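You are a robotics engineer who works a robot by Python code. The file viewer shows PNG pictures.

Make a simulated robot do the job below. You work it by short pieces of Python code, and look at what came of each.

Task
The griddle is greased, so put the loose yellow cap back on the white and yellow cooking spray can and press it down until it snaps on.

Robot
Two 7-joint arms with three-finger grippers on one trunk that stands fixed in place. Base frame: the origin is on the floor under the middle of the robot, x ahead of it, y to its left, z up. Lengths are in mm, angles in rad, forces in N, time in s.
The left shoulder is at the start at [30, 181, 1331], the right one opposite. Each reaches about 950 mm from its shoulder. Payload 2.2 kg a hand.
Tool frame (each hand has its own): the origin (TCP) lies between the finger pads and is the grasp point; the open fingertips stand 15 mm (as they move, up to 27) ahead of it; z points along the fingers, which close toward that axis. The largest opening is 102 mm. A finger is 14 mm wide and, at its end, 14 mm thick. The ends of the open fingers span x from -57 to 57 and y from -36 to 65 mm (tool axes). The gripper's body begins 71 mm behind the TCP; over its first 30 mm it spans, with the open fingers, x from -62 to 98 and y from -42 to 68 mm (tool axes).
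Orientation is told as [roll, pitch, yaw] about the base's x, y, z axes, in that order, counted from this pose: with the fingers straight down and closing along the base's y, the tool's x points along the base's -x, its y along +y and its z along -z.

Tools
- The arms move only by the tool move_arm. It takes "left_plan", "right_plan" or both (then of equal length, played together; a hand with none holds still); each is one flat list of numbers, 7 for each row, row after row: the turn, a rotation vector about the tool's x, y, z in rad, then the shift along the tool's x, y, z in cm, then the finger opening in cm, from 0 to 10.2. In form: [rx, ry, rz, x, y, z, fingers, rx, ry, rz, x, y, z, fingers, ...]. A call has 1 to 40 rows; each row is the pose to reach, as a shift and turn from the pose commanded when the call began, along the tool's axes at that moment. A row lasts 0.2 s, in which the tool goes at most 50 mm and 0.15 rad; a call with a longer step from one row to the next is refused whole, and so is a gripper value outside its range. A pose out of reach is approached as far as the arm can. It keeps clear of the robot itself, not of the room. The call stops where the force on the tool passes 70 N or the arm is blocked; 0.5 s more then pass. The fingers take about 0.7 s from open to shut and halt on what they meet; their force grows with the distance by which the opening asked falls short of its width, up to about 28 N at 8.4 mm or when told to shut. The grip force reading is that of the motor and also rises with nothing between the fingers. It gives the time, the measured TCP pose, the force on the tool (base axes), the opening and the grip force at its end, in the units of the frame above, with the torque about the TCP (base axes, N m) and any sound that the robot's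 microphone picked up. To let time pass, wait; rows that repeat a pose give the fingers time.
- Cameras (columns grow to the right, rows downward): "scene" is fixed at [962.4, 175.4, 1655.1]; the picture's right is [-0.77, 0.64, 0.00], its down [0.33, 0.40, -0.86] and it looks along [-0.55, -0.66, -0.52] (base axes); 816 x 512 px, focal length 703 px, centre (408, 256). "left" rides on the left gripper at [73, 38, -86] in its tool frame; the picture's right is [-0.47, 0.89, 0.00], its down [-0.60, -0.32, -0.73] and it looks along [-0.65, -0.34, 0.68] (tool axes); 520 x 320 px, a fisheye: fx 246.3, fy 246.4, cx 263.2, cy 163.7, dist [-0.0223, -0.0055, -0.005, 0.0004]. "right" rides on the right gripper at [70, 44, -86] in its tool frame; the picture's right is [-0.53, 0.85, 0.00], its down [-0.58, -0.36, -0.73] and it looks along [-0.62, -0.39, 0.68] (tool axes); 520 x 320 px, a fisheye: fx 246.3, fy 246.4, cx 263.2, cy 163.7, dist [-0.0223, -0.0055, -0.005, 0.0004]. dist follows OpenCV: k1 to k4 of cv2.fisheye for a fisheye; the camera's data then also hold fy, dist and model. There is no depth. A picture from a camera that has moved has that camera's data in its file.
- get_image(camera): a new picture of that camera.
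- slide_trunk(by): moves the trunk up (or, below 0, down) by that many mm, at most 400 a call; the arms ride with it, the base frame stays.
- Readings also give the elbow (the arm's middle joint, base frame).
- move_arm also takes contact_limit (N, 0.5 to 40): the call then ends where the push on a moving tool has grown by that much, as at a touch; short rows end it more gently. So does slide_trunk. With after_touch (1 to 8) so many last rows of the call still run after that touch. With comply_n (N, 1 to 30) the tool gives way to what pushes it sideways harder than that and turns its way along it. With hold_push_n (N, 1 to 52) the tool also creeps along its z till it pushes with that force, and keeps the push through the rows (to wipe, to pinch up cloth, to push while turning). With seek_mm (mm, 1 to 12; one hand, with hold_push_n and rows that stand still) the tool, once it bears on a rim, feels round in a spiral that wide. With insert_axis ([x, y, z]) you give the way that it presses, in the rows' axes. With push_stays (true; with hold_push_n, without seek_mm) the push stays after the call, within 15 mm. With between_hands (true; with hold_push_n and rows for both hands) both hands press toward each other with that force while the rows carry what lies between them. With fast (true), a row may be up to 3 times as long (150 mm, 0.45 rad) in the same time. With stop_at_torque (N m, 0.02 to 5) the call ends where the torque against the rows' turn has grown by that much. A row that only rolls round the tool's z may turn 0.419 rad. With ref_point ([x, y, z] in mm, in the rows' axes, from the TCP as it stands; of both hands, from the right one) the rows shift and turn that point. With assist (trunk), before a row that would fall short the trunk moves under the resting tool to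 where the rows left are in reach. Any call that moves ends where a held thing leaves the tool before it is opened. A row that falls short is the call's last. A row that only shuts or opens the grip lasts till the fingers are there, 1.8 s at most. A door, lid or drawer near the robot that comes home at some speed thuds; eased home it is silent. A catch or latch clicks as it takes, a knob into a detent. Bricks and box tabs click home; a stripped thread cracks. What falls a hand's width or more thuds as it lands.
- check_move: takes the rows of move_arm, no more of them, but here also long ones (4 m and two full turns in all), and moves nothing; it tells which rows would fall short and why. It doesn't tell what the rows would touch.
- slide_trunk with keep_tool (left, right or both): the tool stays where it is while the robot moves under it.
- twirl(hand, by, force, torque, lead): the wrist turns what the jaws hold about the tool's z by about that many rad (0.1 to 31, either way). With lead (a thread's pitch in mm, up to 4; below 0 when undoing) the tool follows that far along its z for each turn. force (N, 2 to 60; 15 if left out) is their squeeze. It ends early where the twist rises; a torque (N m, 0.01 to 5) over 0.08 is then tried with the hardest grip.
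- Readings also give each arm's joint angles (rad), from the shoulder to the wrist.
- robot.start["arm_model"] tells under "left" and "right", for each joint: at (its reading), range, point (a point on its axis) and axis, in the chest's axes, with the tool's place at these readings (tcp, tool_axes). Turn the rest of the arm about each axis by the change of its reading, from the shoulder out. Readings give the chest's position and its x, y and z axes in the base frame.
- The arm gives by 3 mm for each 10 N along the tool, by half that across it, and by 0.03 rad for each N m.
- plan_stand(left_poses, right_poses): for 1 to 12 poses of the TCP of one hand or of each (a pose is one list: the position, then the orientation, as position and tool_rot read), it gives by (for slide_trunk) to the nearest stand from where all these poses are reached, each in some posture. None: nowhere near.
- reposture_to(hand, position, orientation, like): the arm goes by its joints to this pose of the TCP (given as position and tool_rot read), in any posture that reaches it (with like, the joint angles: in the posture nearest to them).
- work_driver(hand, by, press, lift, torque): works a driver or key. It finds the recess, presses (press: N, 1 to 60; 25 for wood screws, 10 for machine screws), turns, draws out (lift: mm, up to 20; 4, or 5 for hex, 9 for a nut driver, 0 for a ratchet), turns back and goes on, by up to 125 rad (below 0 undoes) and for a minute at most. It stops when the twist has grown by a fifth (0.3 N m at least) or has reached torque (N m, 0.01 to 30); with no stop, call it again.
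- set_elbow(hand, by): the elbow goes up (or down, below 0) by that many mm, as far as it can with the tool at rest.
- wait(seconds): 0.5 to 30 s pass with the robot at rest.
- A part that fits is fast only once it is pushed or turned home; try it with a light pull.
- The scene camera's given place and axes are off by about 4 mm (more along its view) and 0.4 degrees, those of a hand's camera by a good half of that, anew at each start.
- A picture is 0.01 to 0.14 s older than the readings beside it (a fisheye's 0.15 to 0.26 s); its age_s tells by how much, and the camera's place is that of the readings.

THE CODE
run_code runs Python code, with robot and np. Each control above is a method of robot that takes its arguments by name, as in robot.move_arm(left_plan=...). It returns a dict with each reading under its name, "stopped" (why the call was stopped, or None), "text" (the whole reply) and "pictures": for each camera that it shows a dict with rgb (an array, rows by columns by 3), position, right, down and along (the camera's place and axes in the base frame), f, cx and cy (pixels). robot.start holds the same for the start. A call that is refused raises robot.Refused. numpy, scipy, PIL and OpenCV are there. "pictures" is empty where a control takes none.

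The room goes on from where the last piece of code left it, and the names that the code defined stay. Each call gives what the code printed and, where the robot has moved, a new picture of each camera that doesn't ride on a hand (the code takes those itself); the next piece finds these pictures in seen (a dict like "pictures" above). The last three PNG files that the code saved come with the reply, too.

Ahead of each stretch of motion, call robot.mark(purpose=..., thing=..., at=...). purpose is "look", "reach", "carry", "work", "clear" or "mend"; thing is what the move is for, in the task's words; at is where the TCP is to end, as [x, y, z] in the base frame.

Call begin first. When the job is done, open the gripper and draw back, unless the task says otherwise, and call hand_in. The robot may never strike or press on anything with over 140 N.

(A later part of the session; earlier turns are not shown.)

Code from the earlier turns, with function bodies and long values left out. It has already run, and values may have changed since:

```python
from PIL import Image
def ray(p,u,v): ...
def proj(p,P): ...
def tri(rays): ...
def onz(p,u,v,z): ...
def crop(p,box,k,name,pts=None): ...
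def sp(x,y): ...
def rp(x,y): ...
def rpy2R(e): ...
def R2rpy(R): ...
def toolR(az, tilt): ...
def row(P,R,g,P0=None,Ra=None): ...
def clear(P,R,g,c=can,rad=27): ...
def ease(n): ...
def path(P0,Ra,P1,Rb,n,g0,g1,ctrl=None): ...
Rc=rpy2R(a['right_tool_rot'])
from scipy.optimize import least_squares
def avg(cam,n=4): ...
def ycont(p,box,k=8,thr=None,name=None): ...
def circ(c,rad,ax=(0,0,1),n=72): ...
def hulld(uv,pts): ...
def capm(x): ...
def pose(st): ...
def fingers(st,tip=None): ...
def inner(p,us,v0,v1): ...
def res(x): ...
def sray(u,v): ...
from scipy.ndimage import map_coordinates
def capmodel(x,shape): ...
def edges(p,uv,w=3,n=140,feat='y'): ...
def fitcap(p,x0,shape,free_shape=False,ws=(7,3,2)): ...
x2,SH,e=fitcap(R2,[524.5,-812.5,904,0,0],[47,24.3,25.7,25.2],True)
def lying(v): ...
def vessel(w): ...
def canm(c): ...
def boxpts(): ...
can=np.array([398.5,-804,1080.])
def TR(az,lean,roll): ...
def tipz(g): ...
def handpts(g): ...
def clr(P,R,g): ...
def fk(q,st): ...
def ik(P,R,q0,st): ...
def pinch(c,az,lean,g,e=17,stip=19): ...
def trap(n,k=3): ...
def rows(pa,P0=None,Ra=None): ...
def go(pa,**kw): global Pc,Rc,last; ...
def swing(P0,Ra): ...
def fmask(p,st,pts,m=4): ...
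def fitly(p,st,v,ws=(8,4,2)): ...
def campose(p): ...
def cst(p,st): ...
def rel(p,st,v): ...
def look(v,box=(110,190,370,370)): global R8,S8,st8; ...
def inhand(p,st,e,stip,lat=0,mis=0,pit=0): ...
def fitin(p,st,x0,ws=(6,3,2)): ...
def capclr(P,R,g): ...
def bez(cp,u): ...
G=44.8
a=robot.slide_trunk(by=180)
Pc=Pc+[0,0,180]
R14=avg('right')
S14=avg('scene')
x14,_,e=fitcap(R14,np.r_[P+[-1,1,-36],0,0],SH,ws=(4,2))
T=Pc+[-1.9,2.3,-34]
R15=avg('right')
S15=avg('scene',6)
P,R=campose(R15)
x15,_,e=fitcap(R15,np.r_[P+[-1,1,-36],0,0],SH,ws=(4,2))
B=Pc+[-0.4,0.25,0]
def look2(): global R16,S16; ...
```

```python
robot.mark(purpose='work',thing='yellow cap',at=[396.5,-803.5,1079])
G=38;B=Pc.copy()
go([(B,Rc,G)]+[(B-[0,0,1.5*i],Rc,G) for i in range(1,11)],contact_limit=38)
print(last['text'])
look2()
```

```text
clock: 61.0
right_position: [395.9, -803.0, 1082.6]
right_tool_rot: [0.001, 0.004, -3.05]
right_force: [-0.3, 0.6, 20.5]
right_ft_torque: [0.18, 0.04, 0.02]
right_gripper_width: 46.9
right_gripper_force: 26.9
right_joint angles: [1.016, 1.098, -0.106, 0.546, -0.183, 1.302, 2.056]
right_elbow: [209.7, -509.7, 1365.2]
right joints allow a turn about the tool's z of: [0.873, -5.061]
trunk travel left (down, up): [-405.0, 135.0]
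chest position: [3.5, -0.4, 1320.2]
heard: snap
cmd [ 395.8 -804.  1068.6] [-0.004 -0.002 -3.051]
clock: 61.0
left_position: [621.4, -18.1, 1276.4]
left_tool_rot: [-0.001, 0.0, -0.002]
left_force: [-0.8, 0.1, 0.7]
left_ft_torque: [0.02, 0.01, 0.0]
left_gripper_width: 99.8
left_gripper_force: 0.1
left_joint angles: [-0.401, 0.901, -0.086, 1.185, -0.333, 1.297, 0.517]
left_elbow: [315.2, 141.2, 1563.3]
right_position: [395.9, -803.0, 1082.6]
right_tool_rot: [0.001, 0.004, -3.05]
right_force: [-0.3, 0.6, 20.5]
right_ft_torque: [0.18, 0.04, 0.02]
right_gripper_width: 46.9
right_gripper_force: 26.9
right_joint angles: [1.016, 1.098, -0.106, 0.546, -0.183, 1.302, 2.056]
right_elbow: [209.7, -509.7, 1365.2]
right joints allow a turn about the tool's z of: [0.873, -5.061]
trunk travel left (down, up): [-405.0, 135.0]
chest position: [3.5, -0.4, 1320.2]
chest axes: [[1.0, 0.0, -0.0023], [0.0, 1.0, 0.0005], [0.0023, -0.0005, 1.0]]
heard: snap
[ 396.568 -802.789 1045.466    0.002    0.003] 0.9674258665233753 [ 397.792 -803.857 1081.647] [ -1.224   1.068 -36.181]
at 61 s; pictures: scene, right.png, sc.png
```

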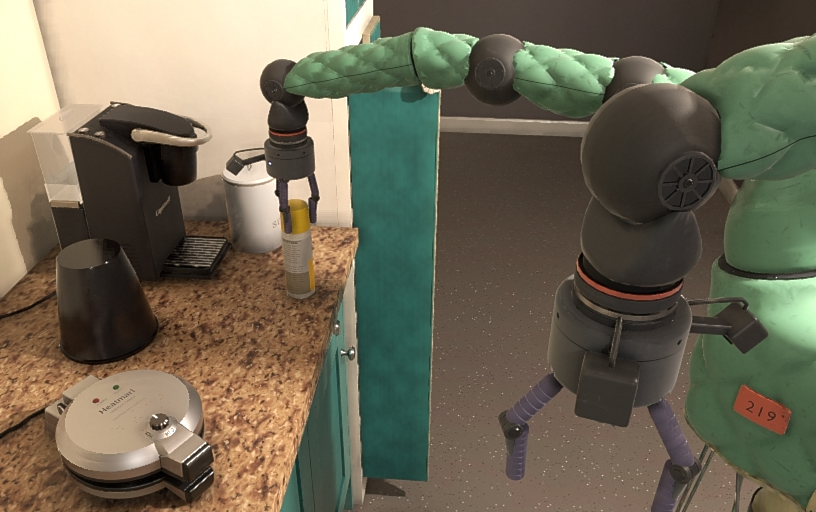

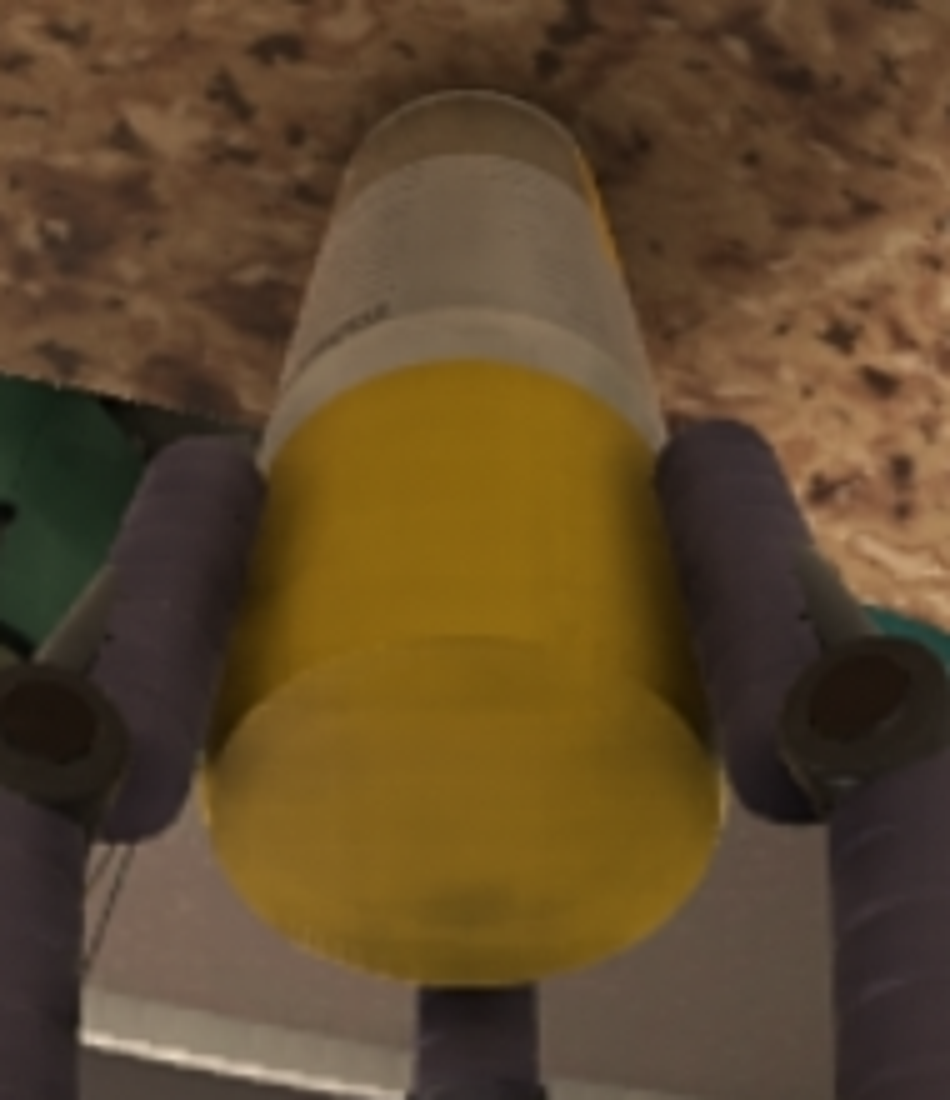

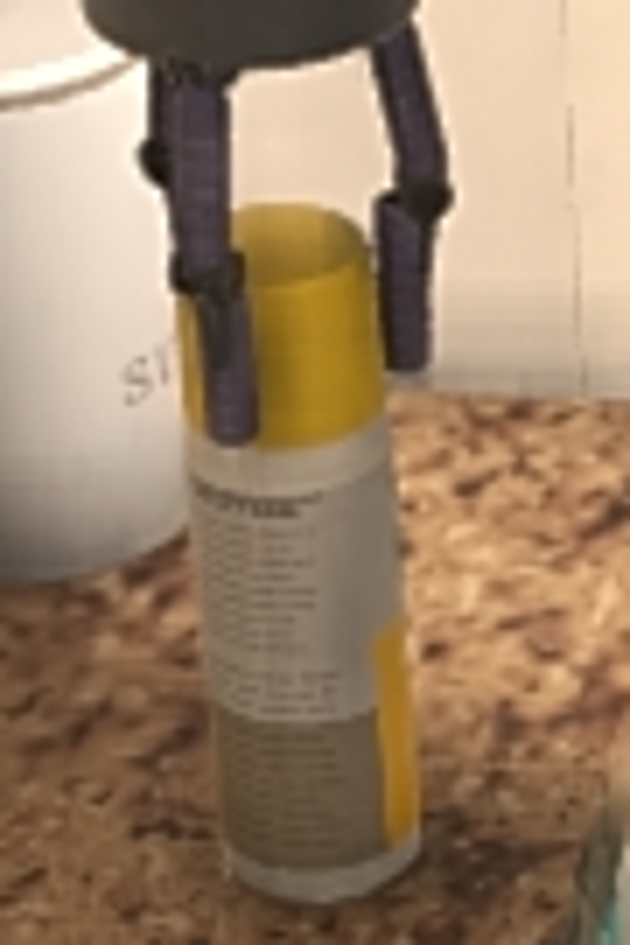

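```python
Ra,Sa=R16,S16
robot.mark(purpose='work',thing='yellow cap',at=[396.5,-803.5,1086.5])
B=Pc.copy()
go([(B+[0,0,z],Rc,G) for z in (3,7,11,14,16,18,18,18)])
look2()
Image.fromarray(np.hstack([np.array(Image.fromarray(p['rgb']).crop((270,185,330,305)).resize((480,960),Image.BICUBIC)) for p in (Sa,S16)])).save('sc.png')
Image.fromarray(np.hstack([np.array(Image.fromarray(p['rgb']).crop((215,5,315,105)).resize((600,600),Image.BICUBIC)) for p in (Ra,R16)])).save('right.png')
def shift(a,b,box):
    A=a['rgb'].astype(float);Bq=b['rgb'].astype(float);ys,xs=np.mgrid[box[1]:box[3],box[0]:box[2]]
    return least_squares(lambda d:np.concatenate([(map_coordinates(Bq[...,c],[ys+d[1],xs+d[0]],order=3)*d[2]-A[ys,xs,c]).ravel() for c in range(3)]),[0.01,-.5,1],diff_step=1e-2).x
print('cap',shift(Sa,S16,(294,215,307,236)),'label',shift(Sa,S16,(290,255,312,298)))
```

```text
clock: 62.9
right_position: [395.6, -801.3, 1085.2]
right_tool_rot: [-0.006, 0.0, -3.05]
right_force: [-0.1, -0.1, -1.4]
right_mean force: [0.26, 0.07, -2.2]
right_ft_torque: [0.02, -0.03, -0.03]
right_gripper_width: 46.9
right_gripper_force: 27.0
right_joint angles: [1.012, 1.072, -0.098, 0.574, -0.187, 1.3, 2.061]
right_elbow: [211.6, -510.7, 1377.3]
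right joints allow a turn about the tool's z of: [0.873, -5.061]
trunk travel left (down, up): [-405.0, 135.0]
chest position: [4.3, -3.3, 1319.5]
cmd [ 395.8 -804.  1086.6] [-0.004 -0.002 -3.051]
[ 395.363 -800.802 1049.685    0.009   -0.001] 0.9618680242478916 [ 396.851 -802.089 1085.804] [ -1.488   1.288 -36.119]
cap [-0.122 -0.952  1.027] label [ 0.786 -0.895  0.985]
at 63 s; pictures: scene, sc.png, right.png
```

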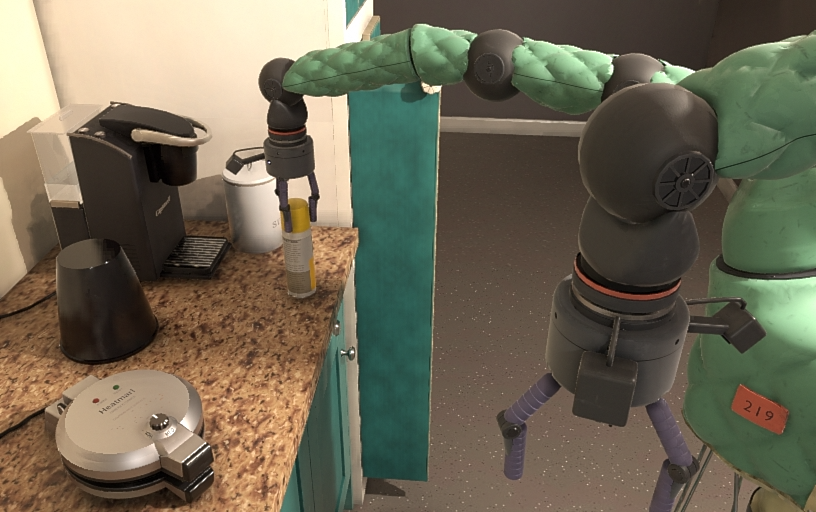

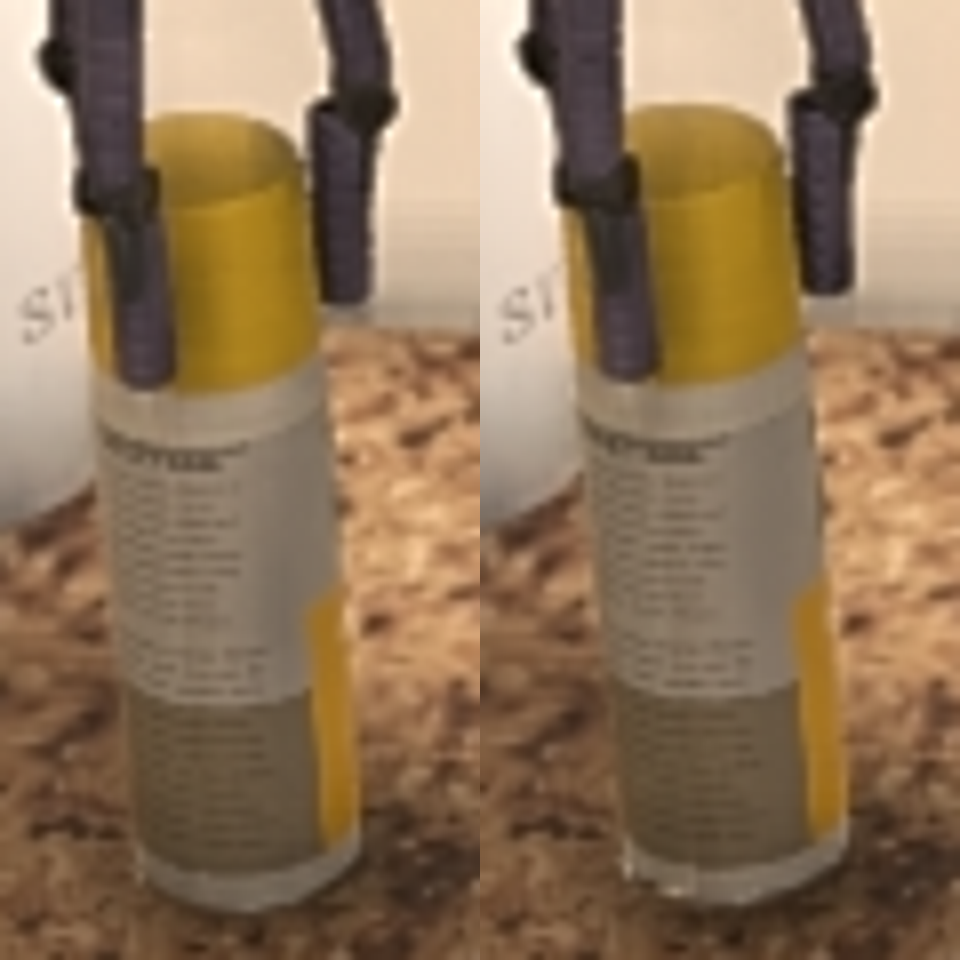

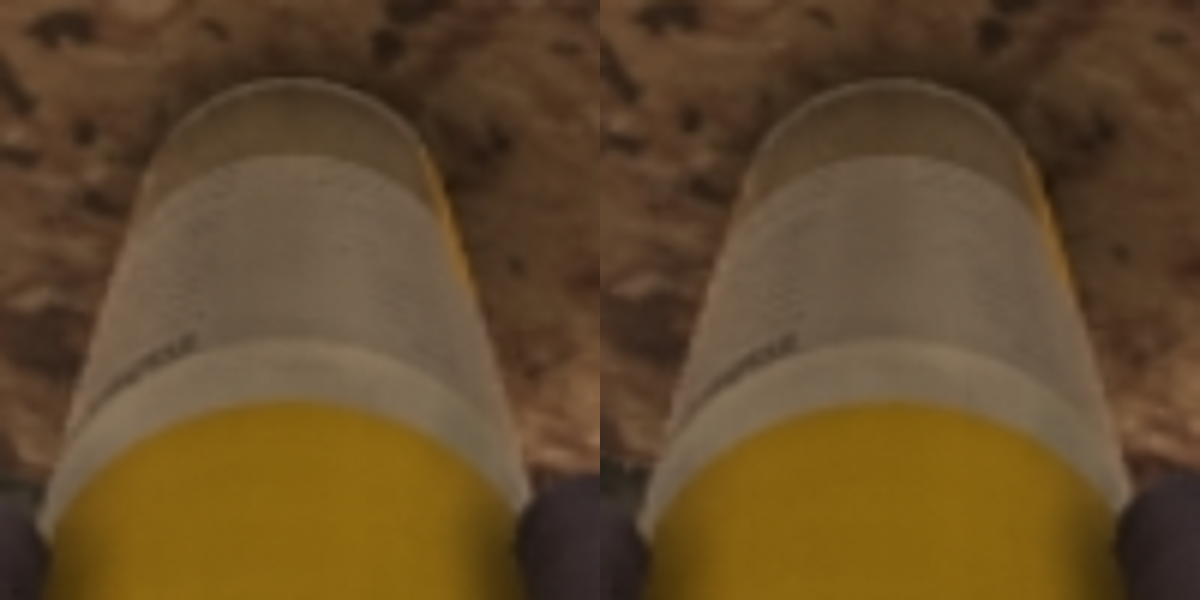

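```python
B=Pc.copy()
robot.mark(purpose='work',thing='cooking spray can',at=[396,-803,1082])
go([(B-[0,0,z],Rc,G) for z in (2,4,5.5)])
assert last['right_force'][2]>-1.2
B=Pc.copy();E=B+[-25,110,110]
robot.mark(purpose='clear',thing='yellow cap',at=[float(x) for x in E])
pa=[(B,Rc,54),(B,Rc,76)]+path(B,Rc,E,Rc,10,76,90,ctrl=[B+[0,0,60],B+[0,0,105]])
print(robot.check_move(right_plan=rows(pa))['text'])
go(pa)
R17=avg('right');S17=avg('scene',6)
Image.fromarray(np.hstack([np.array(Image.fromarray(p['rgb']).crop((270,185,330,305)).resize((480,960),Image.BICUBIC)) for p in (Sa,S17)])).save('sc.png')
crop(R17,(0,0,520,320),2,'right.png')
print('cap',shift(Sa,S17,(294,215,307,236)),'label',shift(Sa,S17,(290,255,312,298)))
```

```text
clock: 63.7
right_position: [396.5, -802.1, 1083.0]
right_tool_rot: [-0.004, 0.0, -3.051]
right_force: [-0.6, 0.4, 2.0]
right_ft_torque: [-0.02, -0.03, 0.01]
right_gripper_width: 46.9
right_gripper_force: 26.9
right_joint angles: [1.014, 1.073, -0.094, 0.572, -0.187, 1.292, 2.061]
right_elbow: [206.9, -511.5, 1373.4]
right joints allow a turn about the tool's z of: [0.873, -5.061]
trunk travel left (down, up): [-405.0, 135.0]
chest position: [4.4, -3.2, 1319.8]
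cmd [ 395.8 -804.  1081.1] [-0.004 -0.002 -3.051]
every row is in reach
clock: 68.3
right_position: [371.6, -693.0, 1190.2]
right_tool_rot: [-0.003, -0.005, -3.049]
right_force: [-0.5, -0.2, 0.6]
right_ft_torque: [-0.02, 0.02, 0.01]
right_gripper_width: 87.9
right_gripper_force: 0.0
right_joint angles: [0.918, 0.45, 0.093, 1.251, -0.241, 1.077, 2.22]
right_elbow: [159.0, -445.5, 1552.9]
right joints allow a turn about the tool's z of: [0.698, -5.236]
trunk travel left (down, up): [-405.0, 135.0]
chest position: [4.4, -3.1, 1319.7]
cmd [ 370.8 -694.  1191.1] [-0.004 -0.002 -3.051]
cap [-3.672  0.811  0.917] label [ 0.915 -0.055  0.981]
at 68 s; pictures: scene, sc.png, right.png
```

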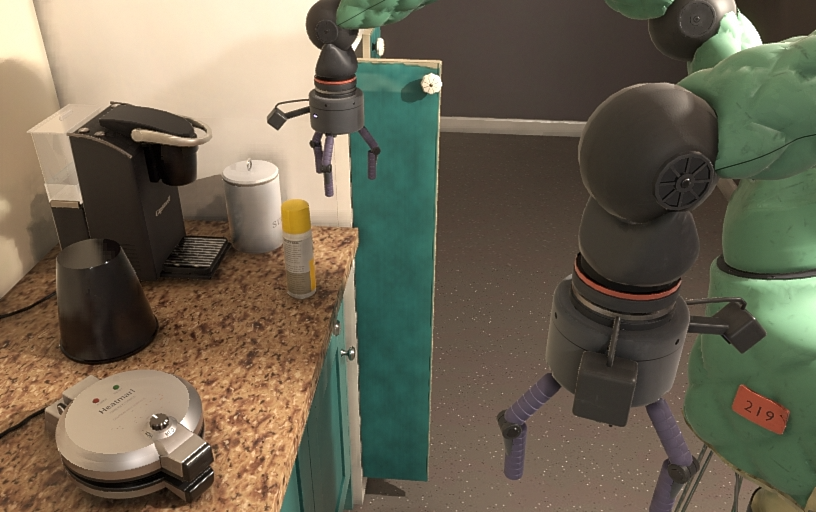

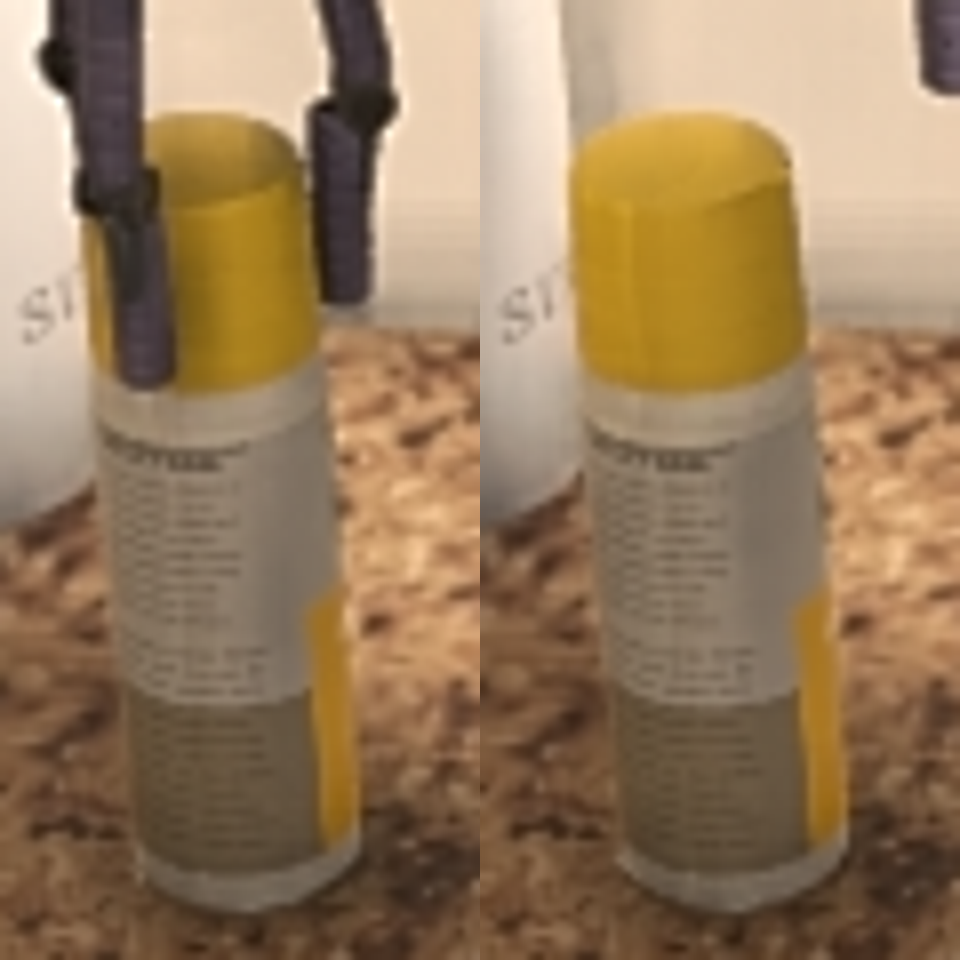

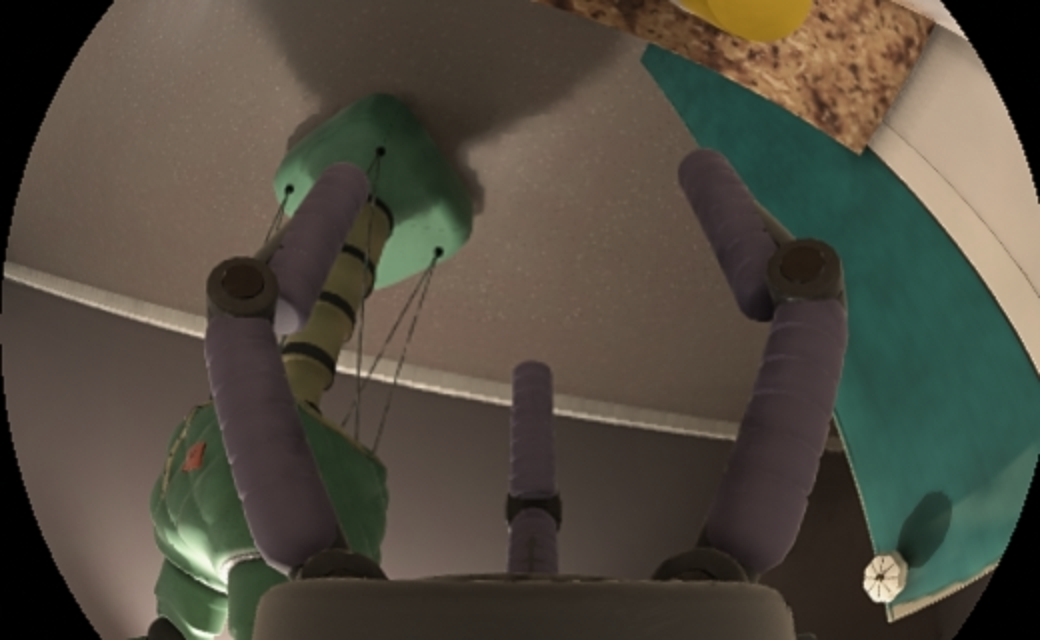

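Request:
hand_in()

```text
Handed in.
```

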